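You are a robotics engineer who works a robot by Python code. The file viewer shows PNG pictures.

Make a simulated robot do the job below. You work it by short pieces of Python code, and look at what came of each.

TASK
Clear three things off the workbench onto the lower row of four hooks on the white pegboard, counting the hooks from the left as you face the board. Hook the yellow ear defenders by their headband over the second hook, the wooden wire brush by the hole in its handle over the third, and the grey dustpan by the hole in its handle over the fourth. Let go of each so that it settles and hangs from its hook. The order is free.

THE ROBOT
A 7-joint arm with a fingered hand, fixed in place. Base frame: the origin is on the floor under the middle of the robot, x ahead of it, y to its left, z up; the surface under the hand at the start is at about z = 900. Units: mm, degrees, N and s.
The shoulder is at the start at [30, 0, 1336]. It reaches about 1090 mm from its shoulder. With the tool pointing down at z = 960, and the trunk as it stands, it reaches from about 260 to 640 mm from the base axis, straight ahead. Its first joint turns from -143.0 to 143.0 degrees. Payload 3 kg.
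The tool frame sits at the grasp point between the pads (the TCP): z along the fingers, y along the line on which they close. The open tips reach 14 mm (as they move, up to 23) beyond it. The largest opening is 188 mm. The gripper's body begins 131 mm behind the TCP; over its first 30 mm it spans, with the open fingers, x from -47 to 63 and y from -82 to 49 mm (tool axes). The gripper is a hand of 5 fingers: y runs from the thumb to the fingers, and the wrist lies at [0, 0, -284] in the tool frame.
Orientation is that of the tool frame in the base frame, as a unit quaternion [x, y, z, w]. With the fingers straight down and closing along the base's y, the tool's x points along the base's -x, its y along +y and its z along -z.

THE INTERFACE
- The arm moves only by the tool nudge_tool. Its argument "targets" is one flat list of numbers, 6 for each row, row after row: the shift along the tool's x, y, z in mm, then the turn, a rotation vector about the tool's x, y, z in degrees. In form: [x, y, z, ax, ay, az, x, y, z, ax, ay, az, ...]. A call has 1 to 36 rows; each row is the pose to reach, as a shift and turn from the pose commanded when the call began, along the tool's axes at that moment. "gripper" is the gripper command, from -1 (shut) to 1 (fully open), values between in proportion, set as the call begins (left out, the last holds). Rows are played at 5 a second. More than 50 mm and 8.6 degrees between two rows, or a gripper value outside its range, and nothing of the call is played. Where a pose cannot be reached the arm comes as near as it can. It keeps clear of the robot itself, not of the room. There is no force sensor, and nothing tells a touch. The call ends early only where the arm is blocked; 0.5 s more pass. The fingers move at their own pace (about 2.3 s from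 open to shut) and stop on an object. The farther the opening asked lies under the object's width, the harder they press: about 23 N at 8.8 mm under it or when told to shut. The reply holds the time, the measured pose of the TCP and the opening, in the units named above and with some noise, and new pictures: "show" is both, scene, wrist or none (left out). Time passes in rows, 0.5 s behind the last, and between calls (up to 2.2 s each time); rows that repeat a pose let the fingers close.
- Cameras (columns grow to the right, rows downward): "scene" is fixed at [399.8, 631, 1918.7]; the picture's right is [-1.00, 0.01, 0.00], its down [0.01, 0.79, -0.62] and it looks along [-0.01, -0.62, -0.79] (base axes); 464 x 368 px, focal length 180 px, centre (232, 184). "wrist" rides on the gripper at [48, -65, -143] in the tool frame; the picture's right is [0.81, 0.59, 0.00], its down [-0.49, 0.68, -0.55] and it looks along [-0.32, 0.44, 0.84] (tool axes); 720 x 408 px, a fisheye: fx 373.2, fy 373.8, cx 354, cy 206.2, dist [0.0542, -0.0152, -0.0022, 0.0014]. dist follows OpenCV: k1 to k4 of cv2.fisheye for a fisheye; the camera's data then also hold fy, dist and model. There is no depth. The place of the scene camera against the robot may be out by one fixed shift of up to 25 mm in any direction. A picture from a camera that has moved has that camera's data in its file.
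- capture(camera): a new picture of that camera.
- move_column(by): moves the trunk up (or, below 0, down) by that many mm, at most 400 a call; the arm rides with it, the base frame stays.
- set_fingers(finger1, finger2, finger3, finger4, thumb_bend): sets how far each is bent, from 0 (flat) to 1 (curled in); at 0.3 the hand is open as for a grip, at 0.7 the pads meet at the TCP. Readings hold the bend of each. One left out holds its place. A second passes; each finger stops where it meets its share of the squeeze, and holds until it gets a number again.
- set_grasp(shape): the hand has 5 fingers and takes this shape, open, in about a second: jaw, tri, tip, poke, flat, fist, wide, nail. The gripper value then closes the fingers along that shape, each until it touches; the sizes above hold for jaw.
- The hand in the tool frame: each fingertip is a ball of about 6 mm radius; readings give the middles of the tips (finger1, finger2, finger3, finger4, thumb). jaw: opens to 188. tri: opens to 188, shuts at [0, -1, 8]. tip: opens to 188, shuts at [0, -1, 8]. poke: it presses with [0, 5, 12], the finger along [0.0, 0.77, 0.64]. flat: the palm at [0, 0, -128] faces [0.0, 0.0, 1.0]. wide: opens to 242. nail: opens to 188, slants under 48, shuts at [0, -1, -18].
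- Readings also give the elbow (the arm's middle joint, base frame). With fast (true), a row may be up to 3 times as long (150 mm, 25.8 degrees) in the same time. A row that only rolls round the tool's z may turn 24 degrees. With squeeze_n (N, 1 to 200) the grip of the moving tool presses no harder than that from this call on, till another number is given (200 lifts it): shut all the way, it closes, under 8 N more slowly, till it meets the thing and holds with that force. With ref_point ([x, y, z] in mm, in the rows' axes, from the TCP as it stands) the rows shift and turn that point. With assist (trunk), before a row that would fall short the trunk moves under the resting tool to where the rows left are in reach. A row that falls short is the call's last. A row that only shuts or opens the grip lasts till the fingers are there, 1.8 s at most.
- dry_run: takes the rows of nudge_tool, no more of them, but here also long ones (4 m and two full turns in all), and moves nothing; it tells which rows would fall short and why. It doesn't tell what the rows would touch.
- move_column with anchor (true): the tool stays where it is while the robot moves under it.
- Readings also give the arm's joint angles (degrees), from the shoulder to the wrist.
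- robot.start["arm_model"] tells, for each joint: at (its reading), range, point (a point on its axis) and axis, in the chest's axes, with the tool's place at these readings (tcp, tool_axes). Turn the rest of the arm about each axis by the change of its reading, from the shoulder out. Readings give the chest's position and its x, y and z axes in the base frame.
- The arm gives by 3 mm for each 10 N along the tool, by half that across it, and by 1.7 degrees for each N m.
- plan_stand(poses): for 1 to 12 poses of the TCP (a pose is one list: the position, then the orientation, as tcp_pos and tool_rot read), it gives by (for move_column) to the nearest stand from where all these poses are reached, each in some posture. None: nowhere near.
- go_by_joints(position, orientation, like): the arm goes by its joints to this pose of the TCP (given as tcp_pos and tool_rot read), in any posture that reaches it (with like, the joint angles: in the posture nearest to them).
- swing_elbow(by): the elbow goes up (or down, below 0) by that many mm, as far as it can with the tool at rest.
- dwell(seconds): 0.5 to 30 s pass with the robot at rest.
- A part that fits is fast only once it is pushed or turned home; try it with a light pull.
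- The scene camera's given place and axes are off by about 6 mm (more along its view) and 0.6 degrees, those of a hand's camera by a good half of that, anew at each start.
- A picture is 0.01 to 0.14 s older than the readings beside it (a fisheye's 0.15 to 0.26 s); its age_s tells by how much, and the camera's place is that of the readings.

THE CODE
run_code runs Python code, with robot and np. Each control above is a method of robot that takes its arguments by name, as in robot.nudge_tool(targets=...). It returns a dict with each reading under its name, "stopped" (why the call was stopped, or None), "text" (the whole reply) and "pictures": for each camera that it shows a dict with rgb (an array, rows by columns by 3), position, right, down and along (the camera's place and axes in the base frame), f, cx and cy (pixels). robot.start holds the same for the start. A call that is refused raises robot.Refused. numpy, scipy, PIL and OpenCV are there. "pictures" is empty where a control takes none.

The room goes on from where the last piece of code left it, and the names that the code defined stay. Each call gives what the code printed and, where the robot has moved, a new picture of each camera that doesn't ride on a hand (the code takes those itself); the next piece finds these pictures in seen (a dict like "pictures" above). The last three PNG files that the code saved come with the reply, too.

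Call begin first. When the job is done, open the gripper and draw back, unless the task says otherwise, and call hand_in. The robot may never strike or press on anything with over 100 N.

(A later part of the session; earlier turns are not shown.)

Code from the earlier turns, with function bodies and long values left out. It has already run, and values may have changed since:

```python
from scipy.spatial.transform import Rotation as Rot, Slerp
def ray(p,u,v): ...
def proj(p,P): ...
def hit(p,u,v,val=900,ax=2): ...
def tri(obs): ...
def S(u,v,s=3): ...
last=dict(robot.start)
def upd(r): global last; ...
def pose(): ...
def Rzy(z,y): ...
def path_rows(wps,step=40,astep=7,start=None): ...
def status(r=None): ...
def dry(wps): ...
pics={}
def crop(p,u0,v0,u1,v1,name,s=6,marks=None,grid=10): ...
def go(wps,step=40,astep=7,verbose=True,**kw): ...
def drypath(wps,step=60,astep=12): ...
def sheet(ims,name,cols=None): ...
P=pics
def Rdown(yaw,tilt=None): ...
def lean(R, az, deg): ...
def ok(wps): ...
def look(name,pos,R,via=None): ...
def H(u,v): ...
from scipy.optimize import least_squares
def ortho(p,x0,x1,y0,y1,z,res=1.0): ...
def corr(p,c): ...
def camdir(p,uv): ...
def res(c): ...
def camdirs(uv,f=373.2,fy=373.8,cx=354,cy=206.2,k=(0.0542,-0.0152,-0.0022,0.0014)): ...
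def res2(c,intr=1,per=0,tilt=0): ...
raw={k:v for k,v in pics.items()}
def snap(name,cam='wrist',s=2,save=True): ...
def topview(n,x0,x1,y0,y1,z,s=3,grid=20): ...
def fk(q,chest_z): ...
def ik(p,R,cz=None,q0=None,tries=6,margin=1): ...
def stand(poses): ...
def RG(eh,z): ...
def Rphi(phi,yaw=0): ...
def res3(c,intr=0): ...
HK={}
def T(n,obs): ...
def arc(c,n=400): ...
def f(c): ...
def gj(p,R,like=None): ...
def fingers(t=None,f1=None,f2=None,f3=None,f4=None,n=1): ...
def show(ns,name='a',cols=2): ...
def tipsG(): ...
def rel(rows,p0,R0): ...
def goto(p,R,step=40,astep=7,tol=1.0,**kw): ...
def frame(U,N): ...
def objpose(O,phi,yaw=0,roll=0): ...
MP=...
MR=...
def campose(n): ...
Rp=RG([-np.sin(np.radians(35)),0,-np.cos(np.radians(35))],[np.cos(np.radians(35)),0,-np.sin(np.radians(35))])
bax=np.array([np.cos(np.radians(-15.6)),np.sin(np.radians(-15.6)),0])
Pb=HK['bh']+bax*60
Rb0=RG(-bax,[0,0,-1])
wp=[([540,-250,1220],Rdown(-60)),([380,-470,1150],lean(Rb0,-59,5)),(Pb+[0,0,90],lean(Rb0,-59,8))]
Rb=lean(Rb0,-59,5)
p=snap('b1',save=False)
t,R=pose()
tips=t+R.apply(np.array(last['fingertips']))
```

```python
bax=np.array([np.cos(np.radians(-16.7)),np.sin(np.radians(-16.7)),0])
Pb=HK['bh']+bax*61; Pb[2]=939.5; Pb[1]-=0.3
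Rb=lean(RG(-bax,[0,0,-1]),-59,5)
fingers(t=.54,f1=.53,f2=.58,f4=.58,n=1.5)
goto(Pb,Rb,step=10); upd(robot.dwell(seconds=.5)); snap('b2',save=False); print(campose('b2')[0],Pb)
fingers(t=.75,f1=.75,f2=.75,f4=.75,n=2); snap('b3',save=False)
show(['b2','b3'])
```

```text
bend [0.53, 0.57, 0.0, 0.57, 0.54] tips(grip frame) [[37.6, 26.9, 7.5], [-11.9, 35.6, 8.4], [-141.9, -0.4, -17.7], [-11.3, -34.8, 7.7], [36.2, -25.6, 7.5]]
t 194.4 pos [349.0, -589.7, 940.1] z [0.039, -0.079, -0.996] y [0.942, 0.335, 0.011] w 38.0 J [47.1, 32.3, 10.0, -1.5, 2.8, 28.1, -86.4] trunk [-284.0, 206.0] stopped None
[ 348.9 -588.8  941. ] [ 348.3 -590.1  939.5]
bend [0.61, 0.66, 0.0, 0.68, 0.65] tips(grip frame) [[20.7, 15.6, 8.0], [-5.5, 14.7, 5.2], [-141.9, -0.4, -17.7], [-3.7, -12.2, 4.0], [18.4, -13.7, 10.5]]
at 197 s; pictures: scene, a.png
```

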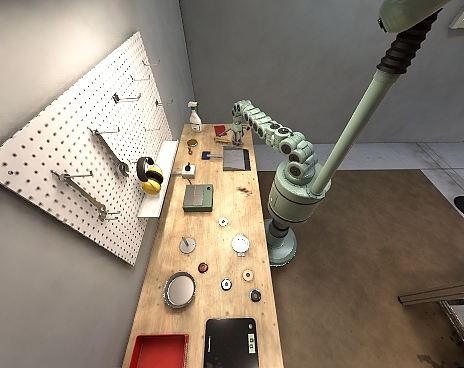

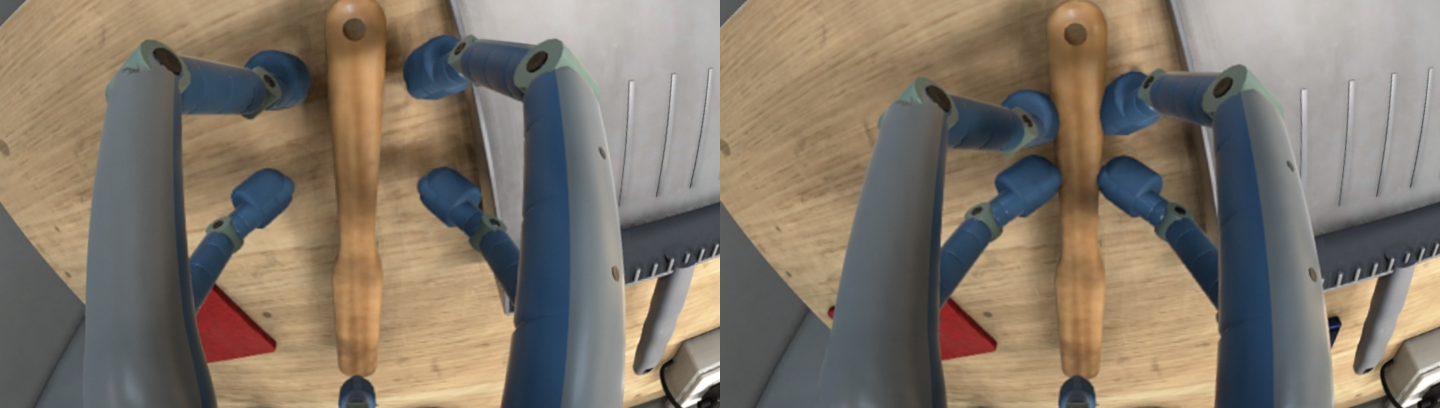

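```python
t,R=pose()
go([(t+[-3,5,35],R)],step=6); upd(robot.dwell(seconds=.5)); snap('b4',save=False); print(tipsG())
upd(robot.dwell(seconds=3)); snap('b5',save=False); print(tipsG())
sheet([crop(k,270,0,450,408,None,2,grid=50) for k in ('b2','b3','b4','b5')],'a',4)
```

```text
t 198.7 pos [347.0, -585.7, 976.7] z [0.041, -0.08, -0.996] y [0.942, 0.335, 0.012] w 14.0 J [45.5, 29.8, 11.0, 0.6, 0.2, 27.7, -87.0] trunk [-284.0, 206.0] stopped None
[[20.7, 15.6, 8.0], [-4.0, 14.3, 5.6], [-141.9, -0.4, -17.7], [-2.8, -9.2, 2.3], [17.0, -12.5, 10.3]]
[[20.7, 15.6, 8.0], [-4.0, 14.3, 5.6], [-141.9, -0.4, -17.7], [-2.8, -9.2, 3.9], [17.0, -12.5, 10.3]]
at 202 s; pictures: scene, a.png
```

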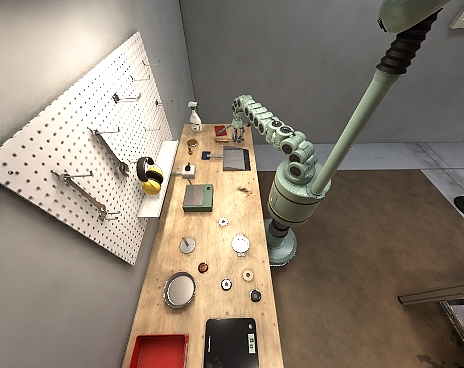

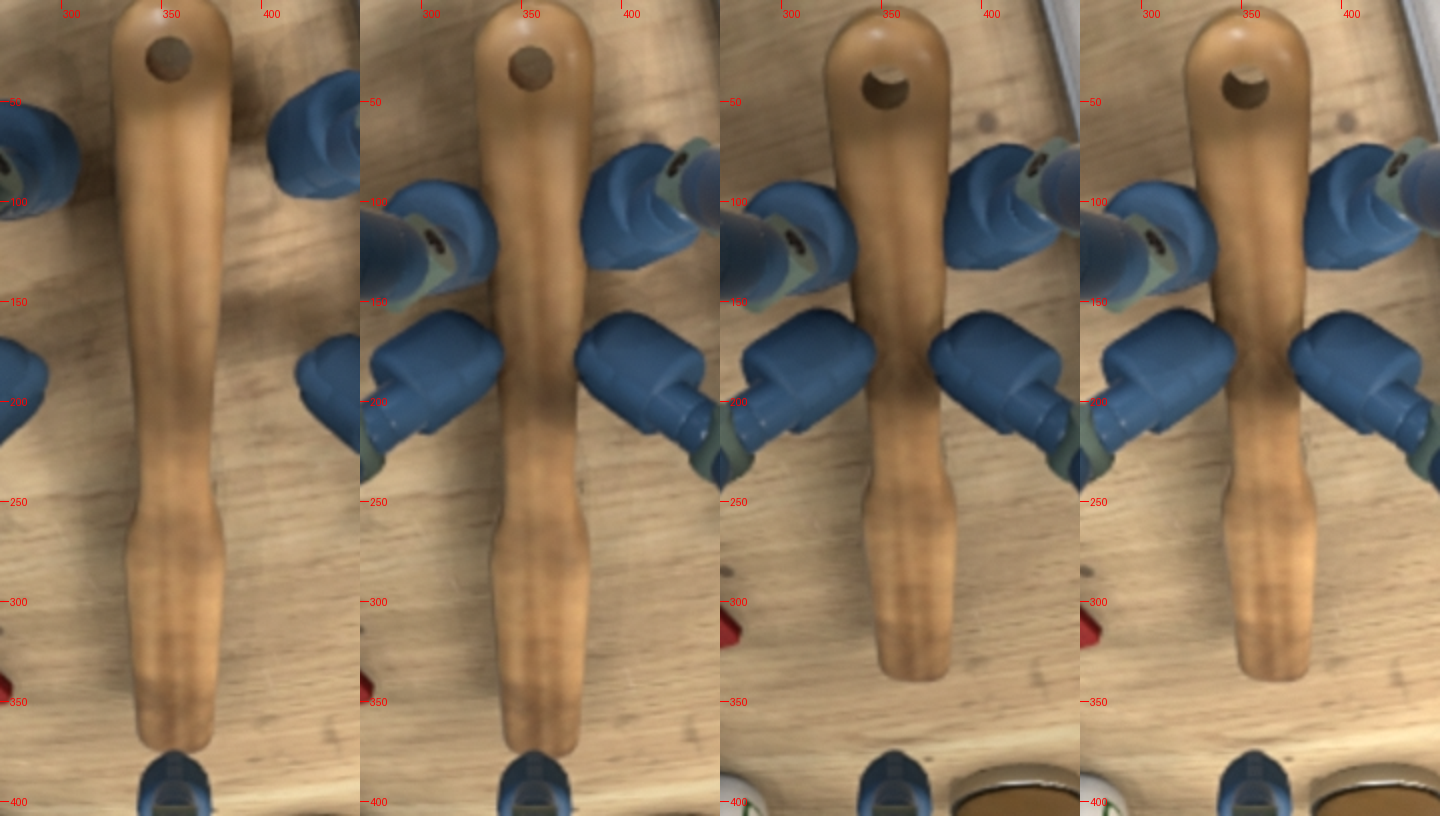

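```python
Pn=Pb-bax*60+[0,-6,0]
go([(Pb+[0,0,12],Rb),(Pn+[0,0,12],Rb),(Pn+[0,0,2],Rb)],step=6)
snap('b6',save=False)
fingers(t=.54,f1=.54,f2=.59,f4=.59,n=2)
go([(Pn+[0,0,45],Rb)],step=10); upd(robot.dwell(seconds=.5)); snap('b7',save=False)
show(['b6','b7'])
```

```text
t 205.9 pos [289.4, -577.0, 940.6] z [0.054, -0.073, -0.996] y [0.943, 0.332, 0.027] w 13.9 J [46.1, 27.0, 14.3, 6.9, -2.7, 21.8, -92.8] trunk [-284.0, 206.0] stopped None
bend [0.54, 0.59, 0.0, 0.59, 0.54] tips(grip frame) [[36.3, 25.8, 6.8], [-9.4, 30.7, 8.4], [-141.9, -0.4, -17.7], [-10.4, -31.3, 8.1], [36.0, -25.9, 6.6]]
t 209.5 pos [289.2, -579.0, 985.2] z [0.047, -0.075, -0.996] y [0.944, 0.329, 0.02] w 36.9 J [45.9, 25.6, 14.2, 6.5, -5.1, 23.6, -91.7] trunk [-284.0, 206.0] stopped None
at 210 s; pictures: scene, a.png
```

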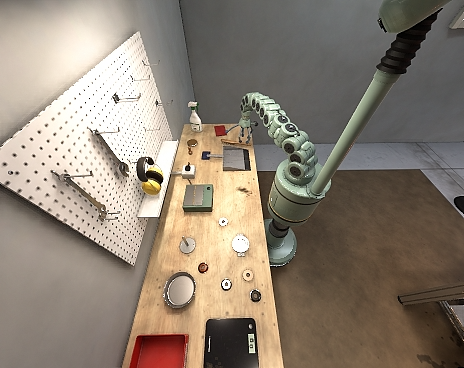

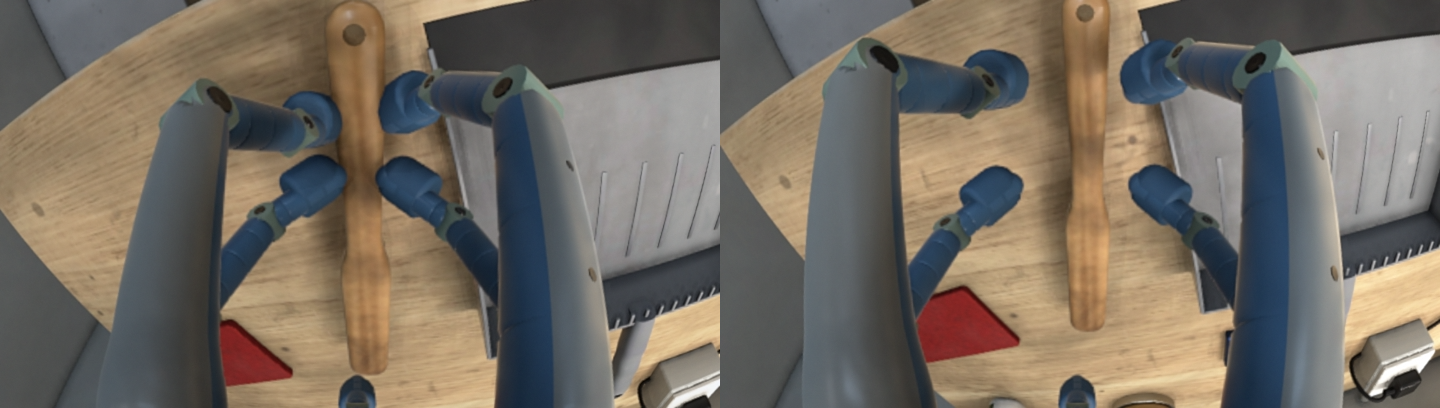

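```python
hb=hit(pics['b7'],365.5,13.5,939.6); print(hb)
R0=RG(-bax,[0,0,-1]); lat=np.cross([0,0,1],bax)
fingers(t=.4,f1=.4,f2=.5,f4=.5)
for n,off in (('b8',bax*50),('b9',bax*15),('b10',bax*35+lat*55),('b11',bax*35-lat*30)):
    tp=hb+off; tp[2]=985
    Rl=lean(R0,-65,3)
    if ok([(tp,Rl)]):
        go([(tp,Rl)],step=20); upd(robot.dwell(seconds=.5)); snap(n,save=False)
ims=[]
for n in ('b8','b9','b10','b11'):
    u,v=proj(pics[n],hb).astype(int); ims.append(crop(n,u-30,max(v-30,0),u+30,max(v-30,0)+60,None,10))
sheet(ims,'a',2)
```

```text
[ 232.6 -557.5  939.6]
bend [0.4, 0.5, 0.0, 0.5, 0.39] tips(grip frame) [[61.8, 45.3, 6.9], [-16.8, 50.3, 7.5], [-141.9, -0.4, -17.7], [-17.1, -51.0, 8.3], [62.4, -45.2, 8.1]]
t 211.7 pos [282.2, -573.7, 985.6] z [0.023, -0.051, -0.998] y [0.945, 0.327, 0.005] w 75.1 J [46.1, 25.9, 14.0, 6.0, -5.6, 24.7, -91.5] trunk [-284.0, 206.0] stopped None
t 213.0 pos [246.6, -560.9, 986.0] z [0.02, -0.048, -0.999] y [0.941, 0.339, 0.002] w 75.1 J [47.3, 23.4, 15.9, 9.6, -10.6, 22.0, -93.4] trunk [-284.0, 206.0] stopped None
t 214.5 pos [281.1, -513.6, 984.1] z [0.022, -0.052, -0.998] y [0.944, 0.331, 0.003] w 75.1 J [45.1, 20.8, 15.1, 13.9, -15.8, 18.8, -83.5] trunk [-284.0, 206.0] stopped None
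t 216.4 pos [257.4, -596.3, 986.0] z [0.025, -0.047, -0.999] y [0.943, 0.332, 0.008] w 75.1 J [48.5, 27.6, 14.3, 3.3, -2.7, 26.8, -95.8] trunk [-284.0, 206.0] stopped None
at 217 s; pictures: scene, a.png
```

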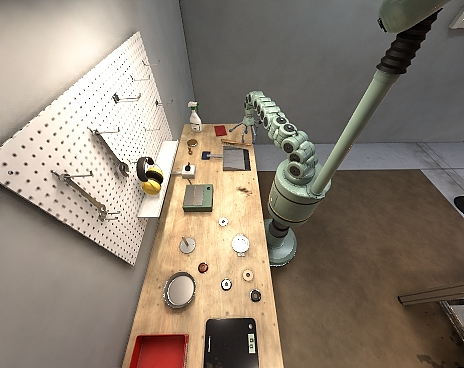

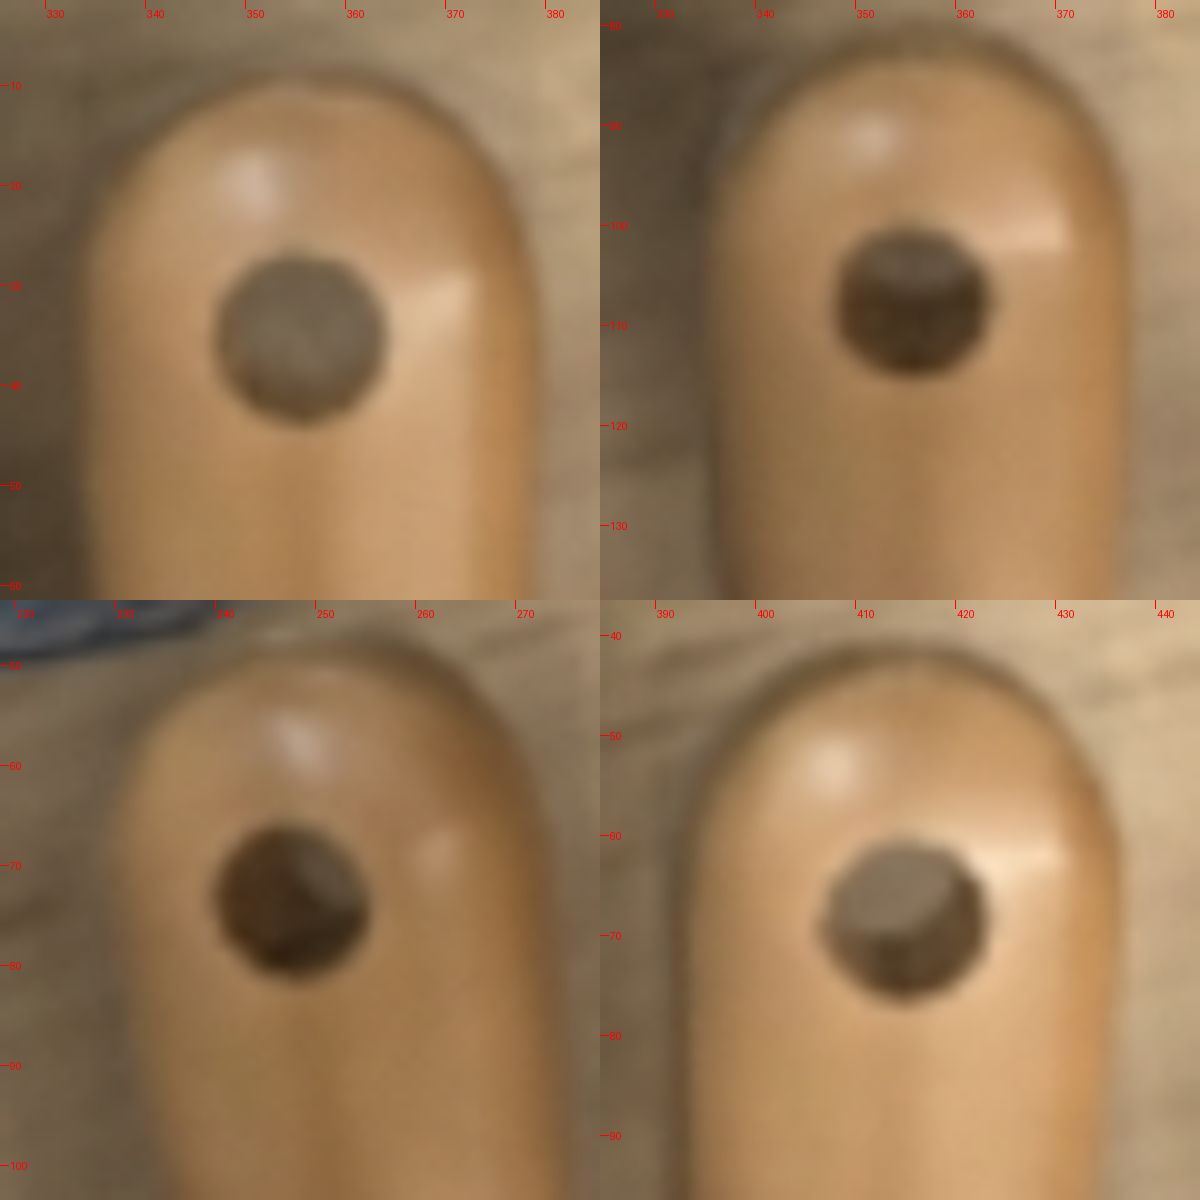

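```python
top=T('bh',[(P['b8'],355.5,35.3),(P['b9'],355.9,107.5),(P['b10'],247.8,73.7),(P['b11'],415,68.5)])
bot=T('bhb',[(P['b9'],355.8,99.3),(P['b10'],256.3,68),(P['b11'],411.6,63.5)])
def circ(c,n,r,k=40):
    n=np.array(n,float); n/=np.linalg.norm(n); a=np.cross(n,[0.3,1,0.1]); a/=np.linalg.norm(a); b=np.cross(n,a)
    t=np.linspace(0,2*np.pi,k,endpoint=False); return c+r*(np.outer(np.cos(t),a)+np.outer(np.sin(t),b))
ims=[]
for n in ('b8','b9','b10','b11'):
    u,v=proj(pics[n],hb).astype(int); ims.append(crop(n,u-20,v-20,u+20,v+20,None,10,marks=list(circ(top,[0,0,1],4.15,16))+list(circ(bot,[0,0,1],4.15,16))))
sheet(ims,'a',4)
```

```text
bh [ 232.7 -558.1  939.4] [[0.3, -2.8], [-1.1, 1.4], [1.3, 1.5], [-0.3, -0.5]]
bhb [ 233.  -558.2  924.4] [[-0.2, 1.1], [0.4, 0.5], [-0.1, -1.7]]
at 217 s; pictures: a.png
```

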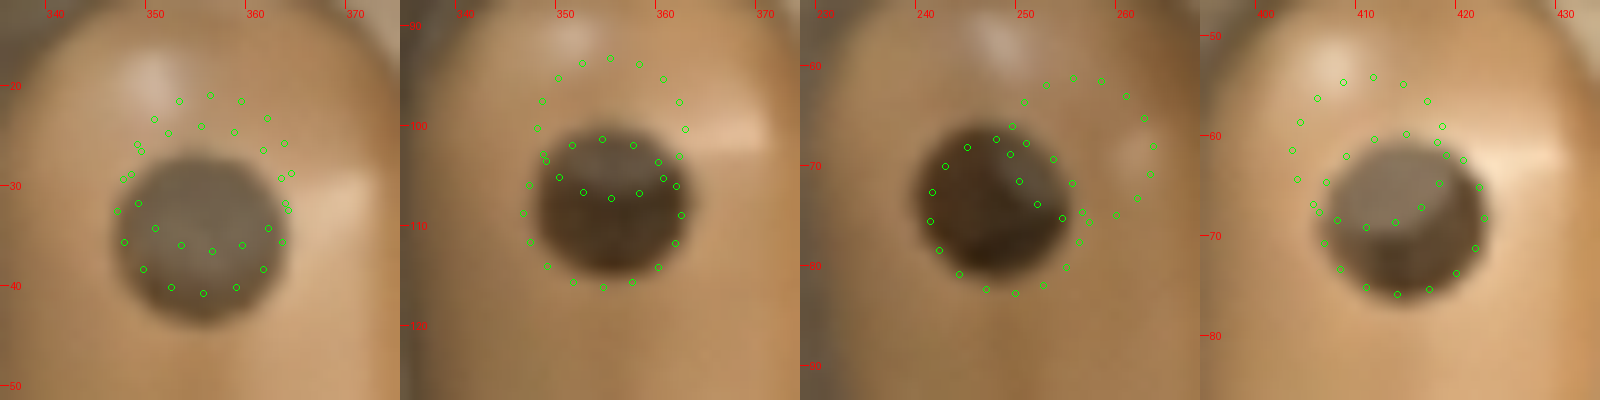

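```python
e1=hit(pics['b7'],366.5,330,936); ax=e1-hb; print(np.degrees(np.arctan2(ax[1],ax[0])),np.linalg.norm(ax))
bax=ax*[1,1,0]/np.linalg.norm(ax[:2]); lat=np.cross([0,0,1],bax); bh=HK['bh'].copy()
def RG2(eh,z,rot): return RG(eh,z)*Rot.from_euler('z',-rot,degrees=True)
Pb=bh+bax*69; Pb[2]=939
Rb=lean(RG2(-bax,[0,0,-1],15),-107,2.5)
print(Rb.inv().apply(-bax),stand([(Pb,Rb)]))
fingers(t=.56,f1=.38,f2=.59,f3=.2,f4=.56,n=2)
if ok([(Pb+[0,0,35],Rb),(Pb,Rb)]):
    goto(Pb+[0,0,35],Rb,step=15); upd(robot.dwell(seconds=.5))
p=snap('b12',save=False); t,R=pose(); tips=t+R.apply(np.array(last['fingertips'])); print(np.stack([(tips-bh)@bax,(tips-bh)@lat,tips[:,2]-35],1))
crop(p,0,0,720,408,'a',2,marks=[bh+bax*d for d in (0,30,60,90,150,200,240)]+list(tips-[0,0,35]),grid=50)
```

```text
-16.278971712594984 248.6830456859809
[ 0.8 -0.6  0. ] by: 0.0
bend [0.38, 0.59, 0.2, 0.56, 0.56] tips(grip frame) [[65.8, 48.0, 6.7], [-10.0, 30.9, 7.8], [-115.5, 0.9, 1.2], [-12.5, -37.5, 8.2], [31.0, -23.3, 6.8]]
t 220.8 pos [298.5, -578.4, 975.2] z [-0.012, -0.048, -0.999] y [0.823, 0.566, -0.037] w 63.8 J [48.7, 27.7, 10.5, 3.8, -4.2, 26.3, -103.6] trunk [-284.0, 206.0] stopped None
[[ -7.2  28.1 931.5]
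 [ 70.4  30.9 930.4]
 [180.1  29.3 937.3]
 [ 90.4 -34.4 933.3]
 [ 44.6 -31.8 934.5]]
at 221 s; pictures: scene, a.png
```

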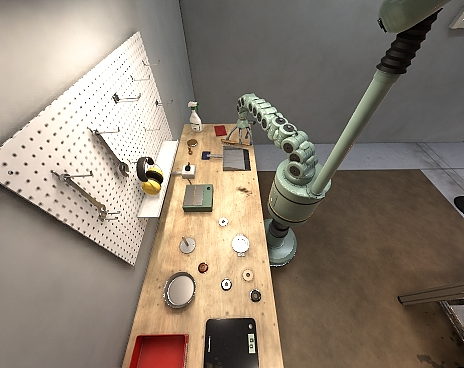

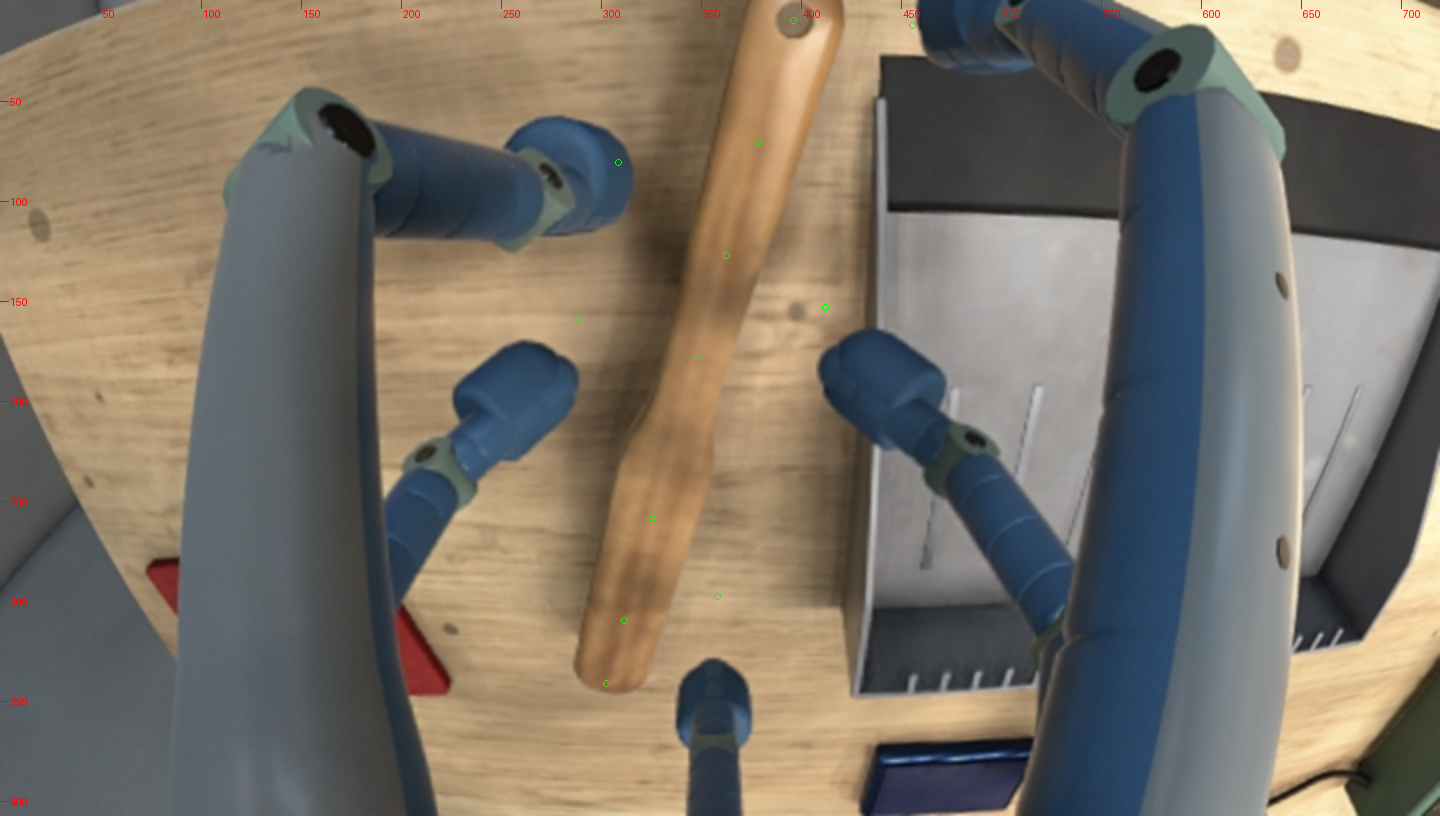

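```python
Pb[2]=937.5
goto(Pb,Rb,step=8); upd(robot.dwell(seconds=.5)); snap('b13',save=False); print(campose('b13')[0],Pb)
fingers(t=.75,f1=.75,f2=.75,f3=.75,f4=.75,n=2); snap('b14',save=False)
def tipsB():
    t,R=pose(); tips=t+R.apply(np.array(last['fingertips'])); print(np.stack([(tips-bh)@bax,(tips-bh)@lat,tips[:,2]],1))
tipsB()
show(['b13','b14'])
```

```text
t 223.6 pos [300.4, -577.3, 938.4] z [-0.015, -0.046, -0.999] y [0.822, 0.569, -0.039] w 63.8 J [48.9, 29.4, 10.3, 3.3, -2.4, 25.4, -103.7] trunk [-284.0, 206.0] stopped None
[ 299.9 -577.6  937.4] [ 299.  -577.4  937.5]
bend [0.53, 0.67, 0.45, 0.66, 0.67] tips(grip frame) [[37.0, 26.3, 8.7], [-4.2, 12.4, 5.2], [-63.7, 0.2, 14.0], [-5.6, -16.0, 5.4], [13.7, -10.1, 8.6]]
[[ 27.7  16.2 929.1]
 [ 71.   13.6 932.9]
 [131.7  16.5 924. ]
 [ 79.6 -13.5 934. ]
 [ 59.5 -12.9 930.7]]
at 226 s; pictures: scene, a.png
```

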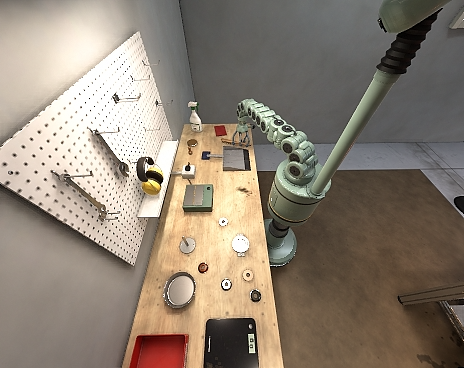

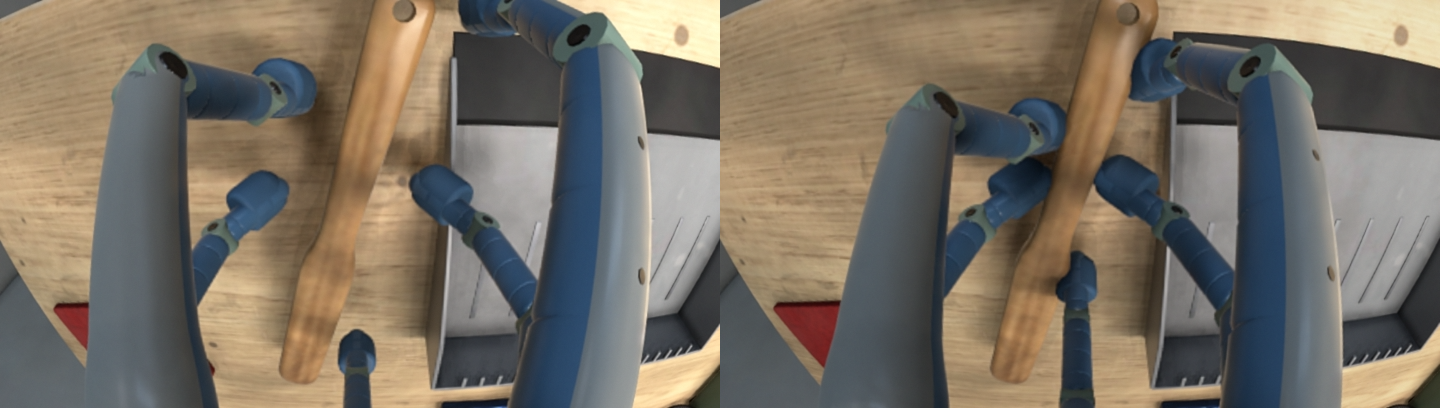

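```python
t,R=pose()
go([(t+[0,3,35],lean(R,-60,1))],step=6); upd(robot.dwell(seconds=.5)); snap('b15',save=False); print(tipsG())
upd(robot.dwell(seconds=3)); snap('b16',save=False); print(tipsG())
sheet([crop(k,265,0,445,408,None,2,grid=50) for k in ('b13','b14','b15','b16')],'a',4)
```

```text
t 227.9 pos [301.8, -575.3, 973.8] z [0.001, -0.064, -0.998] y [0.823, 0.568, -0.036] w 27.6 J [48.2, 26.8, 10.9, 5.5, -5.1, 24.6, -103.3] trunk [-284.0, 206.0] stopped None
[[36.0, 26.0, 8.8], [-4.2, 12.4, 5.2], [-61.7, -0.5, 14.5], [-5.6, -16.0, 5.4], [13.7, -10.1, 8.6]]
[[36.0, 26.0, 8.8], [-4.2, 12.4, 5.2], [-61.6, 0.6, 14.4], [-5.6, -16.0, 5.4], [13.7, -10.1, 8.6]]
at 231 s; pictures: scene, a.png
```

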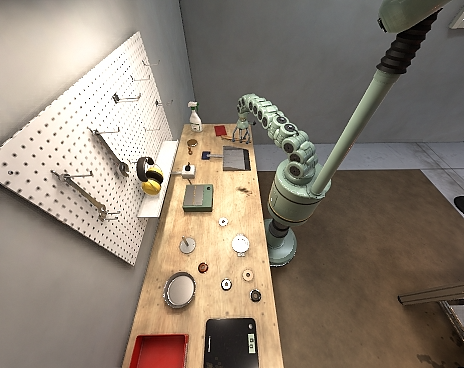

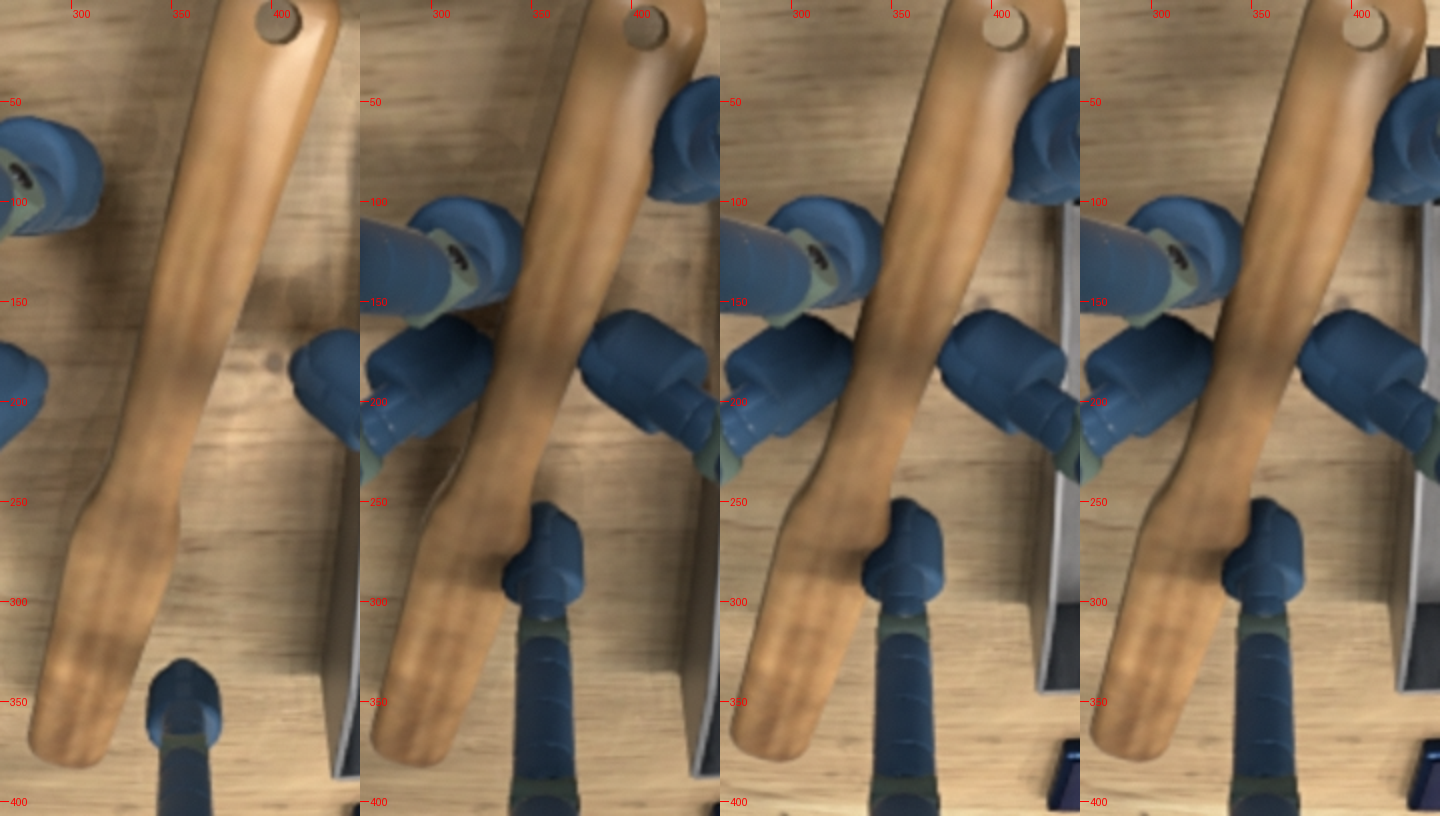

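```python
def totool(n,X):
    t,R=campose(n); return R.inv().apply(np.asarray(X)-t)
def dirtool(n,d): return campose(n)[1].inv().apply(d)
sheet([crop(k,385,0,430,35,None,16,grid=5) for k in ('b13','b16')],'a',2)
t,R=pose()
wp=[(t+[10,40,110],lean(R,-60,3)),([420,-330,1220],RG2(-bax,[0,0,-1],15))]
wp2=[([450,-260,1270],RG2([0,1,0],[0,0,-1],15)),([520,-160,1340],RG2([1,0,0.15],[0.15,0,-1],15))]
if ok(wp+wp2):
    go(wp,step=25,astep=5); go(wp2,step=25,astep=5)
upd(robot.dwell(seconds=.5)); snap('b17'); print(tipsG())
```

```text
t 235.8 pos [418.1, -330.3, 1218.0] z [-0.002, 0.005, -1.0] y [0.822, 0.57, 0.002] w 27.2 J [34.7, 12.5, 4.1, 13.6, -6.3, 29.3, -74.3] trunk [-284.0, 206.0] stopped None
t 243.0 pos [517.6, -159.7, 1340.8] z [0.148, -0.001, -0.989] y [-0.616, -0.782, -0.091] w 26.6 J [30.9, 10.1, -5.9, 10.0, 13.9, 33.6, 108.0] trunk [-284.0, 206.0] stopped None
[[35.3, 26.3, 8.8], [-4.2, 12.4, 5.2], [-59.2, 0.5, 15.0], [-5.6, -16.0, 5.4], [13.7, -10.1, 8.6]]
at 243 s; pictures: scene, a.png, b17.png
```

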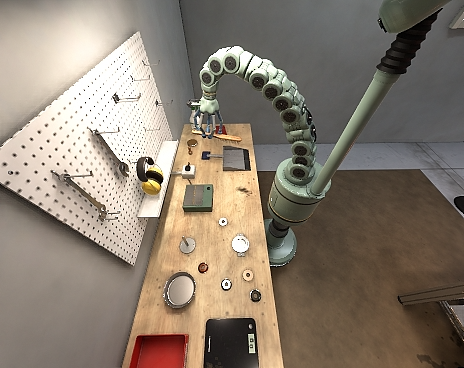

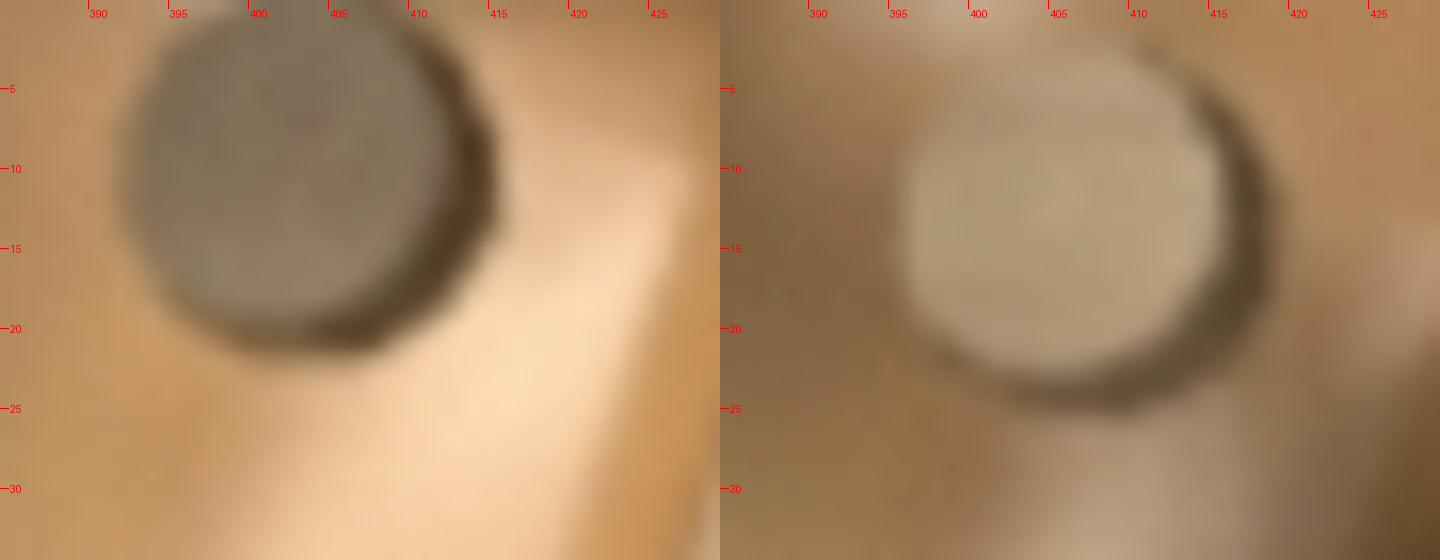

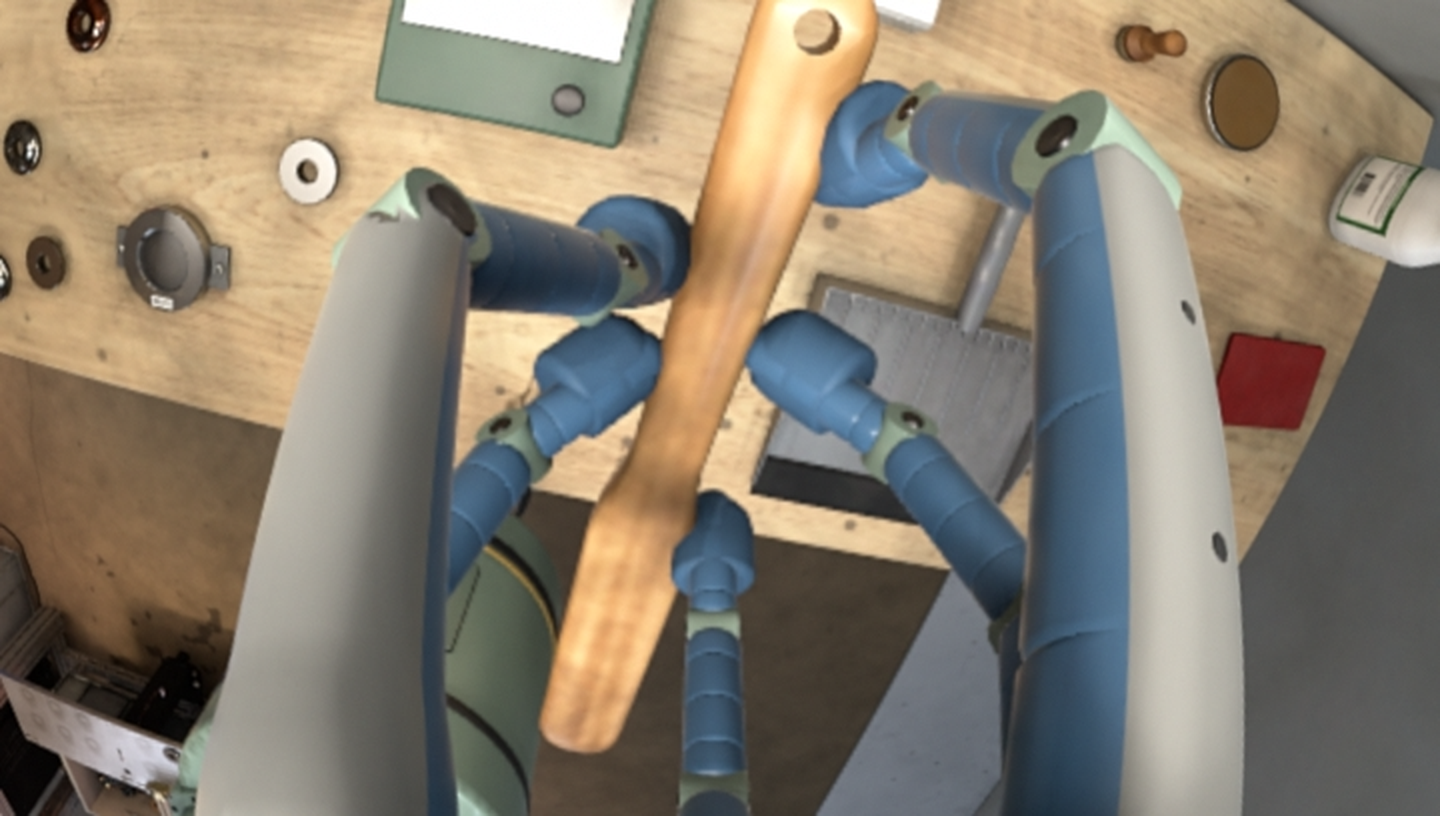

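```python
def raytool(n,u,v):
    o,d=ray(pics[n],u,v); return totool(n,o),dirtool(n,d)
h0=totool('b13',hit(pics['b13'],403.6,10.3,939.4)); e0=totool('b13',hit(pics['b13'],297,382,936)); n0=dirtool('b13',[0,0,-1])
Lb=np.linalg.norm(h0-e0); mid0=h0+(e0-h0)*69/Lb; U0=dirtool('b13',-bax)
F0=frame(h0-e0,n0); Fo=frame(U0,n0)
print(h0,e0,Lb,mid0)
def brushpose(n,huv,euv,verbose=True):
    o,d1=raytool(n,*huv); _,d2=raytool(n,*euv)
    def f(s):
        h=o+d1*s[0]; e=o+d2*s[1]; return [np.linalg.norm(h-e)-Lb,(h+(e-h)*69/Lb-mid0)@n0]
    s=least_squares(f,[142,290]).x; h=o+d1*s[0]; e=o+d2*s[1]
    Rr=frame(h-e,n0)*F0.inv()*Fo
    c=h+Rr.apply([0,0,7.5])
    if verbose: print('hole mid',c,'dist',s,'rot',np.degrees((Fo.inv()*Rr).as_rotvec()))
    return c,Rr
sheet([crop('b17',385,0,430,35,None,14,grid=5),crop('b17',265,350,310,385,None,14,grid=5),crop('b13',275,355,320,390,None,14,grid=5)],'a',3)
# clearance of a bent wire in a round hole, in the plane of the hook
def wire(tip,bend,root,n=200):
    a=np.linspace(0,1,n)[:,None]; return np.vstack([tip+(bend-tip)*a,bend+(root-bend)*a*.4])
def clear2d(c,phi,W,D=8.4,L=15,rw=2.1):
    a=np.radians(phi); Uv=np.array([np.sin(a),np.cos(a)]); Nv=np.array([np.cos(a),-np.sin(a)])
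    q=W-c; u=np.abs(q@Uv); n_=np.abs(q@Nv)
    return np.min(np.hypot(np.maximum(D/2-u,0),np.maximum(n_-L/2,0))-np.maximum(u-D/2,0)*(n_<L/2))-rw
W3=wire(HK['3tip'][[0,2]],HK['3bend'][[0,2]],HK['3root'][[0,2]])
from scipy.optimize import minimize
b2=HK['3bend'][[0,2]]
for phi in (67,60,55,50,45,40,35,30,25,20,15,10):
    a=np.radians(phi); Uv=np.array([np.sin(a),np.cos(a)]); Nv=np.array([np.cos(a),-np.sin(a)])
    row=[]
    for s_ in (-12,-9,-6,-3,0,3,6,9,12):
        us=np.linspace(-6,10,161); cl=[clear2d(b2+Nv*s_+Uv*u,phi,W3) for u in us]; i=np.argmax(cl); row.append('%5.1f(%4.1f)'%(cl[i],us[i]))
    print(phi,' '.join(row))
```

```text
[ 54.6 -44.5  -2. ] [-137.3  113.4    1.2] 248.5458542756909 [ 1.3 -0.6 -1.1]
67   2.1( 0.0)   1.4( 0.7)  -0.5( 2.6)  -2.6( 4.6)  -5.7( 7.8)  -9.5(10.0) -13.2(10.0) -13.2(10.0) -13.2(10.0)
60   1.2( 1.4)   1.2( 1.1)   0.0( 2.1)  -1.6( 3.7)  -3.7( 5.8)  -6.1( 8.1)  -8.8(10.0) -11.6(10.0) -11.6(10.0)
55   0.6( 2.3)   0.4( 1.9)   0.3( 1.7)  -1.1( 3.2)  -2.7( 4.8)  -4.7( 6.8)  -6.6( 8.7)  -9.1(10.0) -10.1(10.0)
50   0.1( 3.3)  -0.3( 2.7)  -0.0( 2.1)  -0.7( 2.8)  -2.0( 4.1)  -3.6( 5.7)  -5.2( 7.3)  -5.9( 9.7)  -8.6(10.0)
45  -0.5( 4.2)  -1.0( 3.6)  -0.7( 2.8)  -0.3( 2.4)  -1.4( 3.5)  -2.7( 4.8)  -4.1( 6.1)  -4.7( 8.2)  -5.6(10.0)
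40  -1.0( 5.2)  -1.7( 4.5)  -1.4( 3.5)  -0.7( 2.8)  -0.9( 3.0)  -1.9( 4.0)  -3.0( 5.1)  -3.6( 6.8)  -3.6( 9.1)
35  -1.4( 6.2)  -2.2( 5.3)  -2.1( 4.2)  -1.3( 3.3)  -0.4( 2.5)  -1.3( 3.4)  -2.1( 4.2)  -2.6( 5.7)  -2.6( 7.6)
30  -1.7( 7.1)  -2.8( 6.0)  -3.0( 5.1)  -1.9( 4.0)  -0.9( 3.0)  -0.7( 2.8)  -1.4( 3.5)  -1.8( 4.6)  -1.8( 6.2)
25  -2.0( 8.1)  -3.3( 6.8)  -4.0( 6.1)  -2.6( 4.7)  -1.4( 3.5)  -0.3( 2.3)  -0.7( 2.8)  -1.1( 3.7)  -1.1( 4.9)
20  -2.1( 9.1)  -3.7( 7.5)  -4.6( 6.6)  -3.5( 5.6)  -2.0( 4.0)  -0.7( 2.7)  -0.1( 2.1)  -0.3( 2.8)  -0.3( 3.7)
15  -2.2(10.0)  -4.1( 8.1)  -5.1( 7.2)  -4.6( 6.7)  -2.7( 4.8)  -1.1( 3.2)   0.4( 1.7)   0.4( 2.0)   0.4( 2.6)
10  -3.1(10.0)  -4.3( 8.8)  -5.5( 7.6)  -5.5( 7.6)  -3.7( 5.7)  -1.6( 3.7)   0.0( 2.0)   1.1( 1.1)   1.1( 1.5)
at 243 s; pictures: a.png
```

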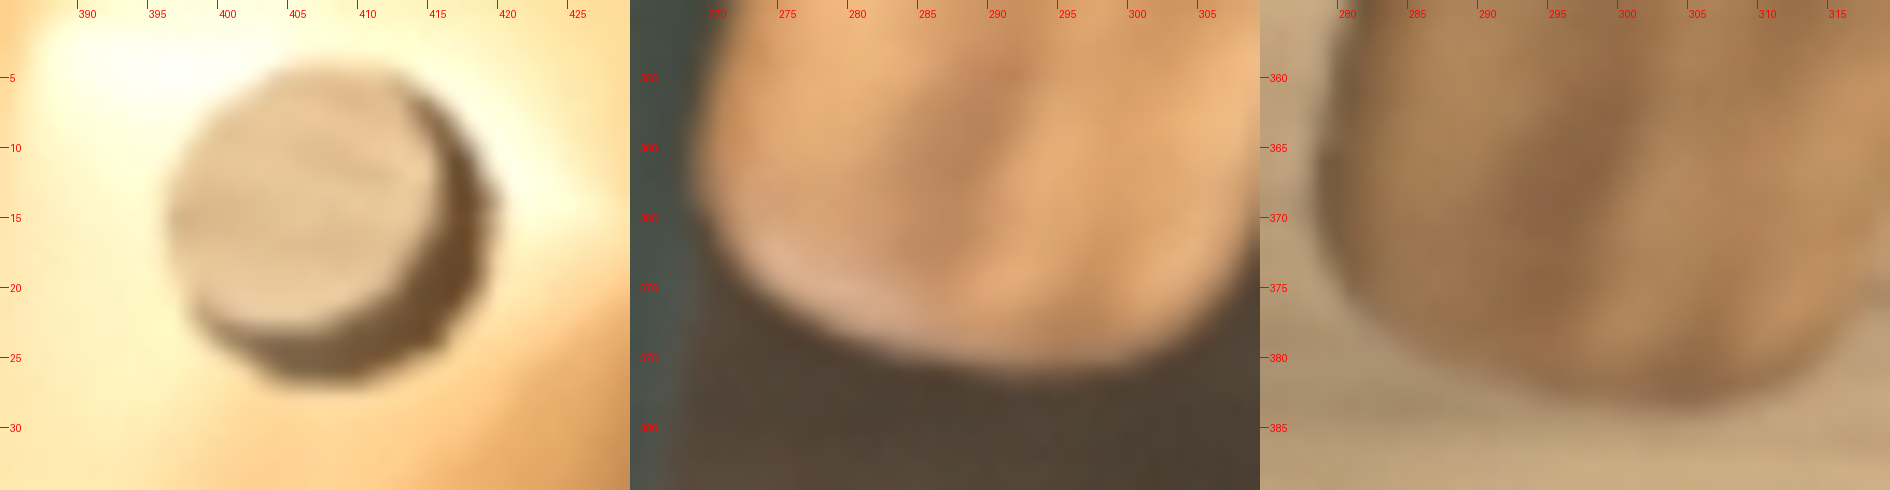

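```python
e0=totool('b13',hit(pics['b13'],297,382.8,936)); Lb=np.linalg.norm(h0-e0); mid0=h0+(e0-h0)*69/Lb; F0=frame(h0-e0,n0)
OBJ_p,OBJ_R=brushpose('b17',(407.9,15.7),(288,375.8))
BEND=HK['3bend'].copy()
def UN(phi):
    a=np.radians(phi); return np.array([np.sin(a),0,np.cos(a)]),np.array([np.cos(a),0,-np.sin(a)])
def hp(phi,s,u,dy=0,yaw=0,roll=0):
    Uv,Nv=UN(phi); return objpose(BEND+Nv*s+Uv*u+[0,dy,0],phi,yaw,roll)
PATH=[(65,-22,.6),(64,-15,.7),(62,-11,.9),(58,-8,1.4),(52,-6,2.0),(45,-3,2.4),(40,-1.5,2.5),(35,0,2.5),(30,1.5,2.4),(25,3,2.3),(21,5.5,2.1)]
pre=[hp(65,-70,-40),hp(65,-45,1.4)]
print(ok(pre+[hp(*a) for a in PATH]))
for a in pre+[hp(*PATH[-1])]: print(a[0],a[1].apply([0,0,1]),a[0]+a[1].apply(MP))
```

```text
hole mid [ 55.  -42.1   3.5] dist [141.1 295.5] rot [-0.   1.6  2.2]
would fall short: row 4, 5 (row 4: joint 6 at its end (1 is at the shoulder); short by 19.0 mm and 0.0 degrees; another posture of the arm reaches the last pose; with assist the robot looks for a place from which the rows are in reach)
fingertips at the last pose, as now bent (base frame): [[754.0, -152.0, 1353.0], [734.0, -150.0, 1316.0], [722.0, -153.0, 1260.0], [731.0, -123.0, 1307.0], [741.0, -123.0, 1324.0]]
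False
[ 622.3 -134.6 1403.3] [ 0.4  0.  -0.9] [ 635.8 -117.7 1566.1]
[ 670.4 -134.6 1398.1] [ 0.4  0.  -0.9] [ 683.9 -117.7 1560.9]
[ 729.1 -134.6 1318.4] [ 0.9  0.  -0.4] [ 625.7 -117.7 1444.9]
at 243 s; pictures: scene
```

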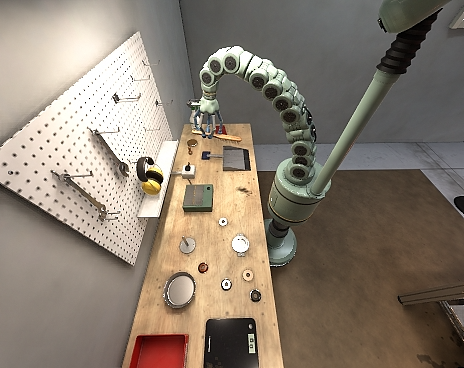

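```python
r=upd(robot.move_column(by=130,anchor=True)); status(r)
good=ok(pre+[hp(*a) for a in PATH]); print(good)
if good:
    go(pre[:1],step=20,astep=4); upd(robot.dwell(seconds=.5)); snap('b18',save=False)
    goto(*pre[1],step=10); upd(robot.dwell(seconds=.5)); p=snap('b19',save=False)
    sheet([crop('b18',300,0,520,100,None,4,marks=[HK['3tip'],HK['3bend']],grid=20),crop('b19',370,0,460,45,None,9,marks=[HK['3tip'],HK['3bend']],grid=5)],'a',2)
    print(tipsG())
```

```text
t 246.0 pos [519.9, -158.3, 1341.0] z [0.153, -0.003, -0.988] y [-0.619, -0.78, -0.093] w 26.4 J [30.1, 9.4, -8.4, 18.5, 19.0, 23.0, 102.2] trunk [-414.0, 76.0] stopped None
True
t 247.8 pos [620.8, -134.9, 1402.3] z [0.394, 0.046, -0.918] y [-0.535, -0.801, -0.27] w 26.4 J [27.1, 10.7, -6.0, 15.2, 22.0, 22.0, 102.1] trunk [-414.0, 76.0] stopped None
t 250.3 pos [670.7, -136.2, 1396.4] z [0.395, 0.054, -0.917] y [-0.535, -0.798, -0.277] w 26.3 J [28.0, 14.5, -7.0, 10.2, 20.3, 24.5, 107.7] trunk [-414.0, 76.0] stopped None
[[34.1, 26.2, 8.3], [-4.2, 12.4, 5.2], [-58.7, -0.5, 16.5], [-5.6, -16.0, 5.4], [13.7, -10.1, 8.6]]
at 251 s; pictures: scene, a.png
```

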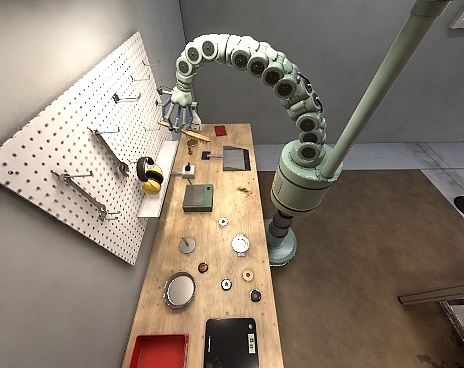

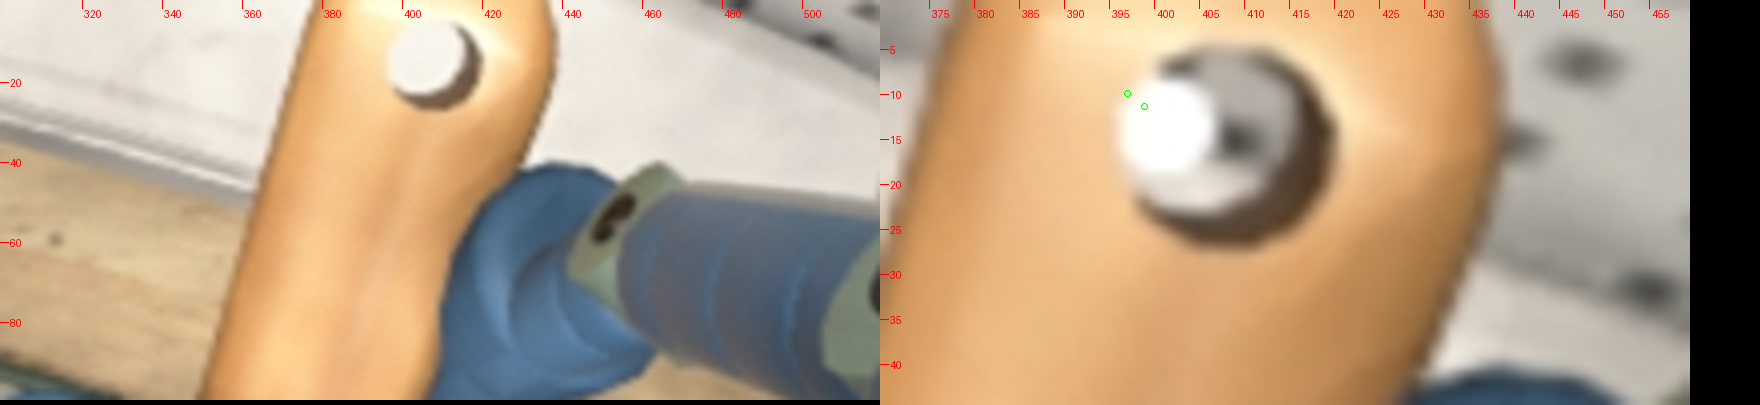

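```python
cur=(65,-45,1.4,0); plan_pose=hp(*cur)
def step(*tg,n=None,name='s',pause=.5):
    # incremental move between planned poses, relative to the commanded pose
    global cur,plan_pose
    tg=tuple(tg)+tuple(cur[len(tg):])
    cu=tuple(cur)+(0,)*(len(tg)-len(cur))
    pe,Re_=hp(*tg)
    if n is None: n=max(1,int(np.ceil(max(np.linalg.norm(pe-plan_pose[0])/3,np.degrees((plan_pose[1].inv()*Re_).magnitude())/2))))
    rows=[hp(*(np.array(cu)+(np.array(tg)-np.array(cu))*(i+1)/n)) for i in range(n)]
    r=upd(robot.nudge_tool(targets=rel(rows,*plan_pose)))
    if r['stopped'] or 'out of reach' in r['text']: print('!!!',r['text'])
    cur=tg; plan_pose=rows[-1]
    if pause: upd(robot.dwell(seconds=pause))
    p=snap(name,save=False); t,R=campose(name); Uv,Nv=UN(cur[0]); c=t+R.apply(OBJ_p)-BEND; Um=(R*OBJ_R).apply([1,0,0])
    print(name,'cmd',np.round(cur,1),'meas phi %.1f s %.1f u %.1f dy %.1f'%(np.degrees(np.arctan2(Um[0],Um[2])),c@Nv,c@Uv,c[1]),'J',last['joint angles'])
    return p
def zoom(ns,box=(375,0,445,45),s=9,marks=None,cols=2,grid=5): sheet([crop(n,*box,None,s,marks=marks,grid=grid) for n in ns],'a',cols)
step(65,-30,0.3,0,name='b20')
zoom(['b19','b20'],marks=[HK['3tip']],s=12)
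```

```text
b20 cmd [ 65.  -30.    0.3   0. ] meas phi 65.0 s -29.6 u 1.1 dy -0.5 J [27.8, 14.9, -7.1, 10.5, 20.3, 23.8, 107.5]
at 253 s; pictures: scene, a.png
```

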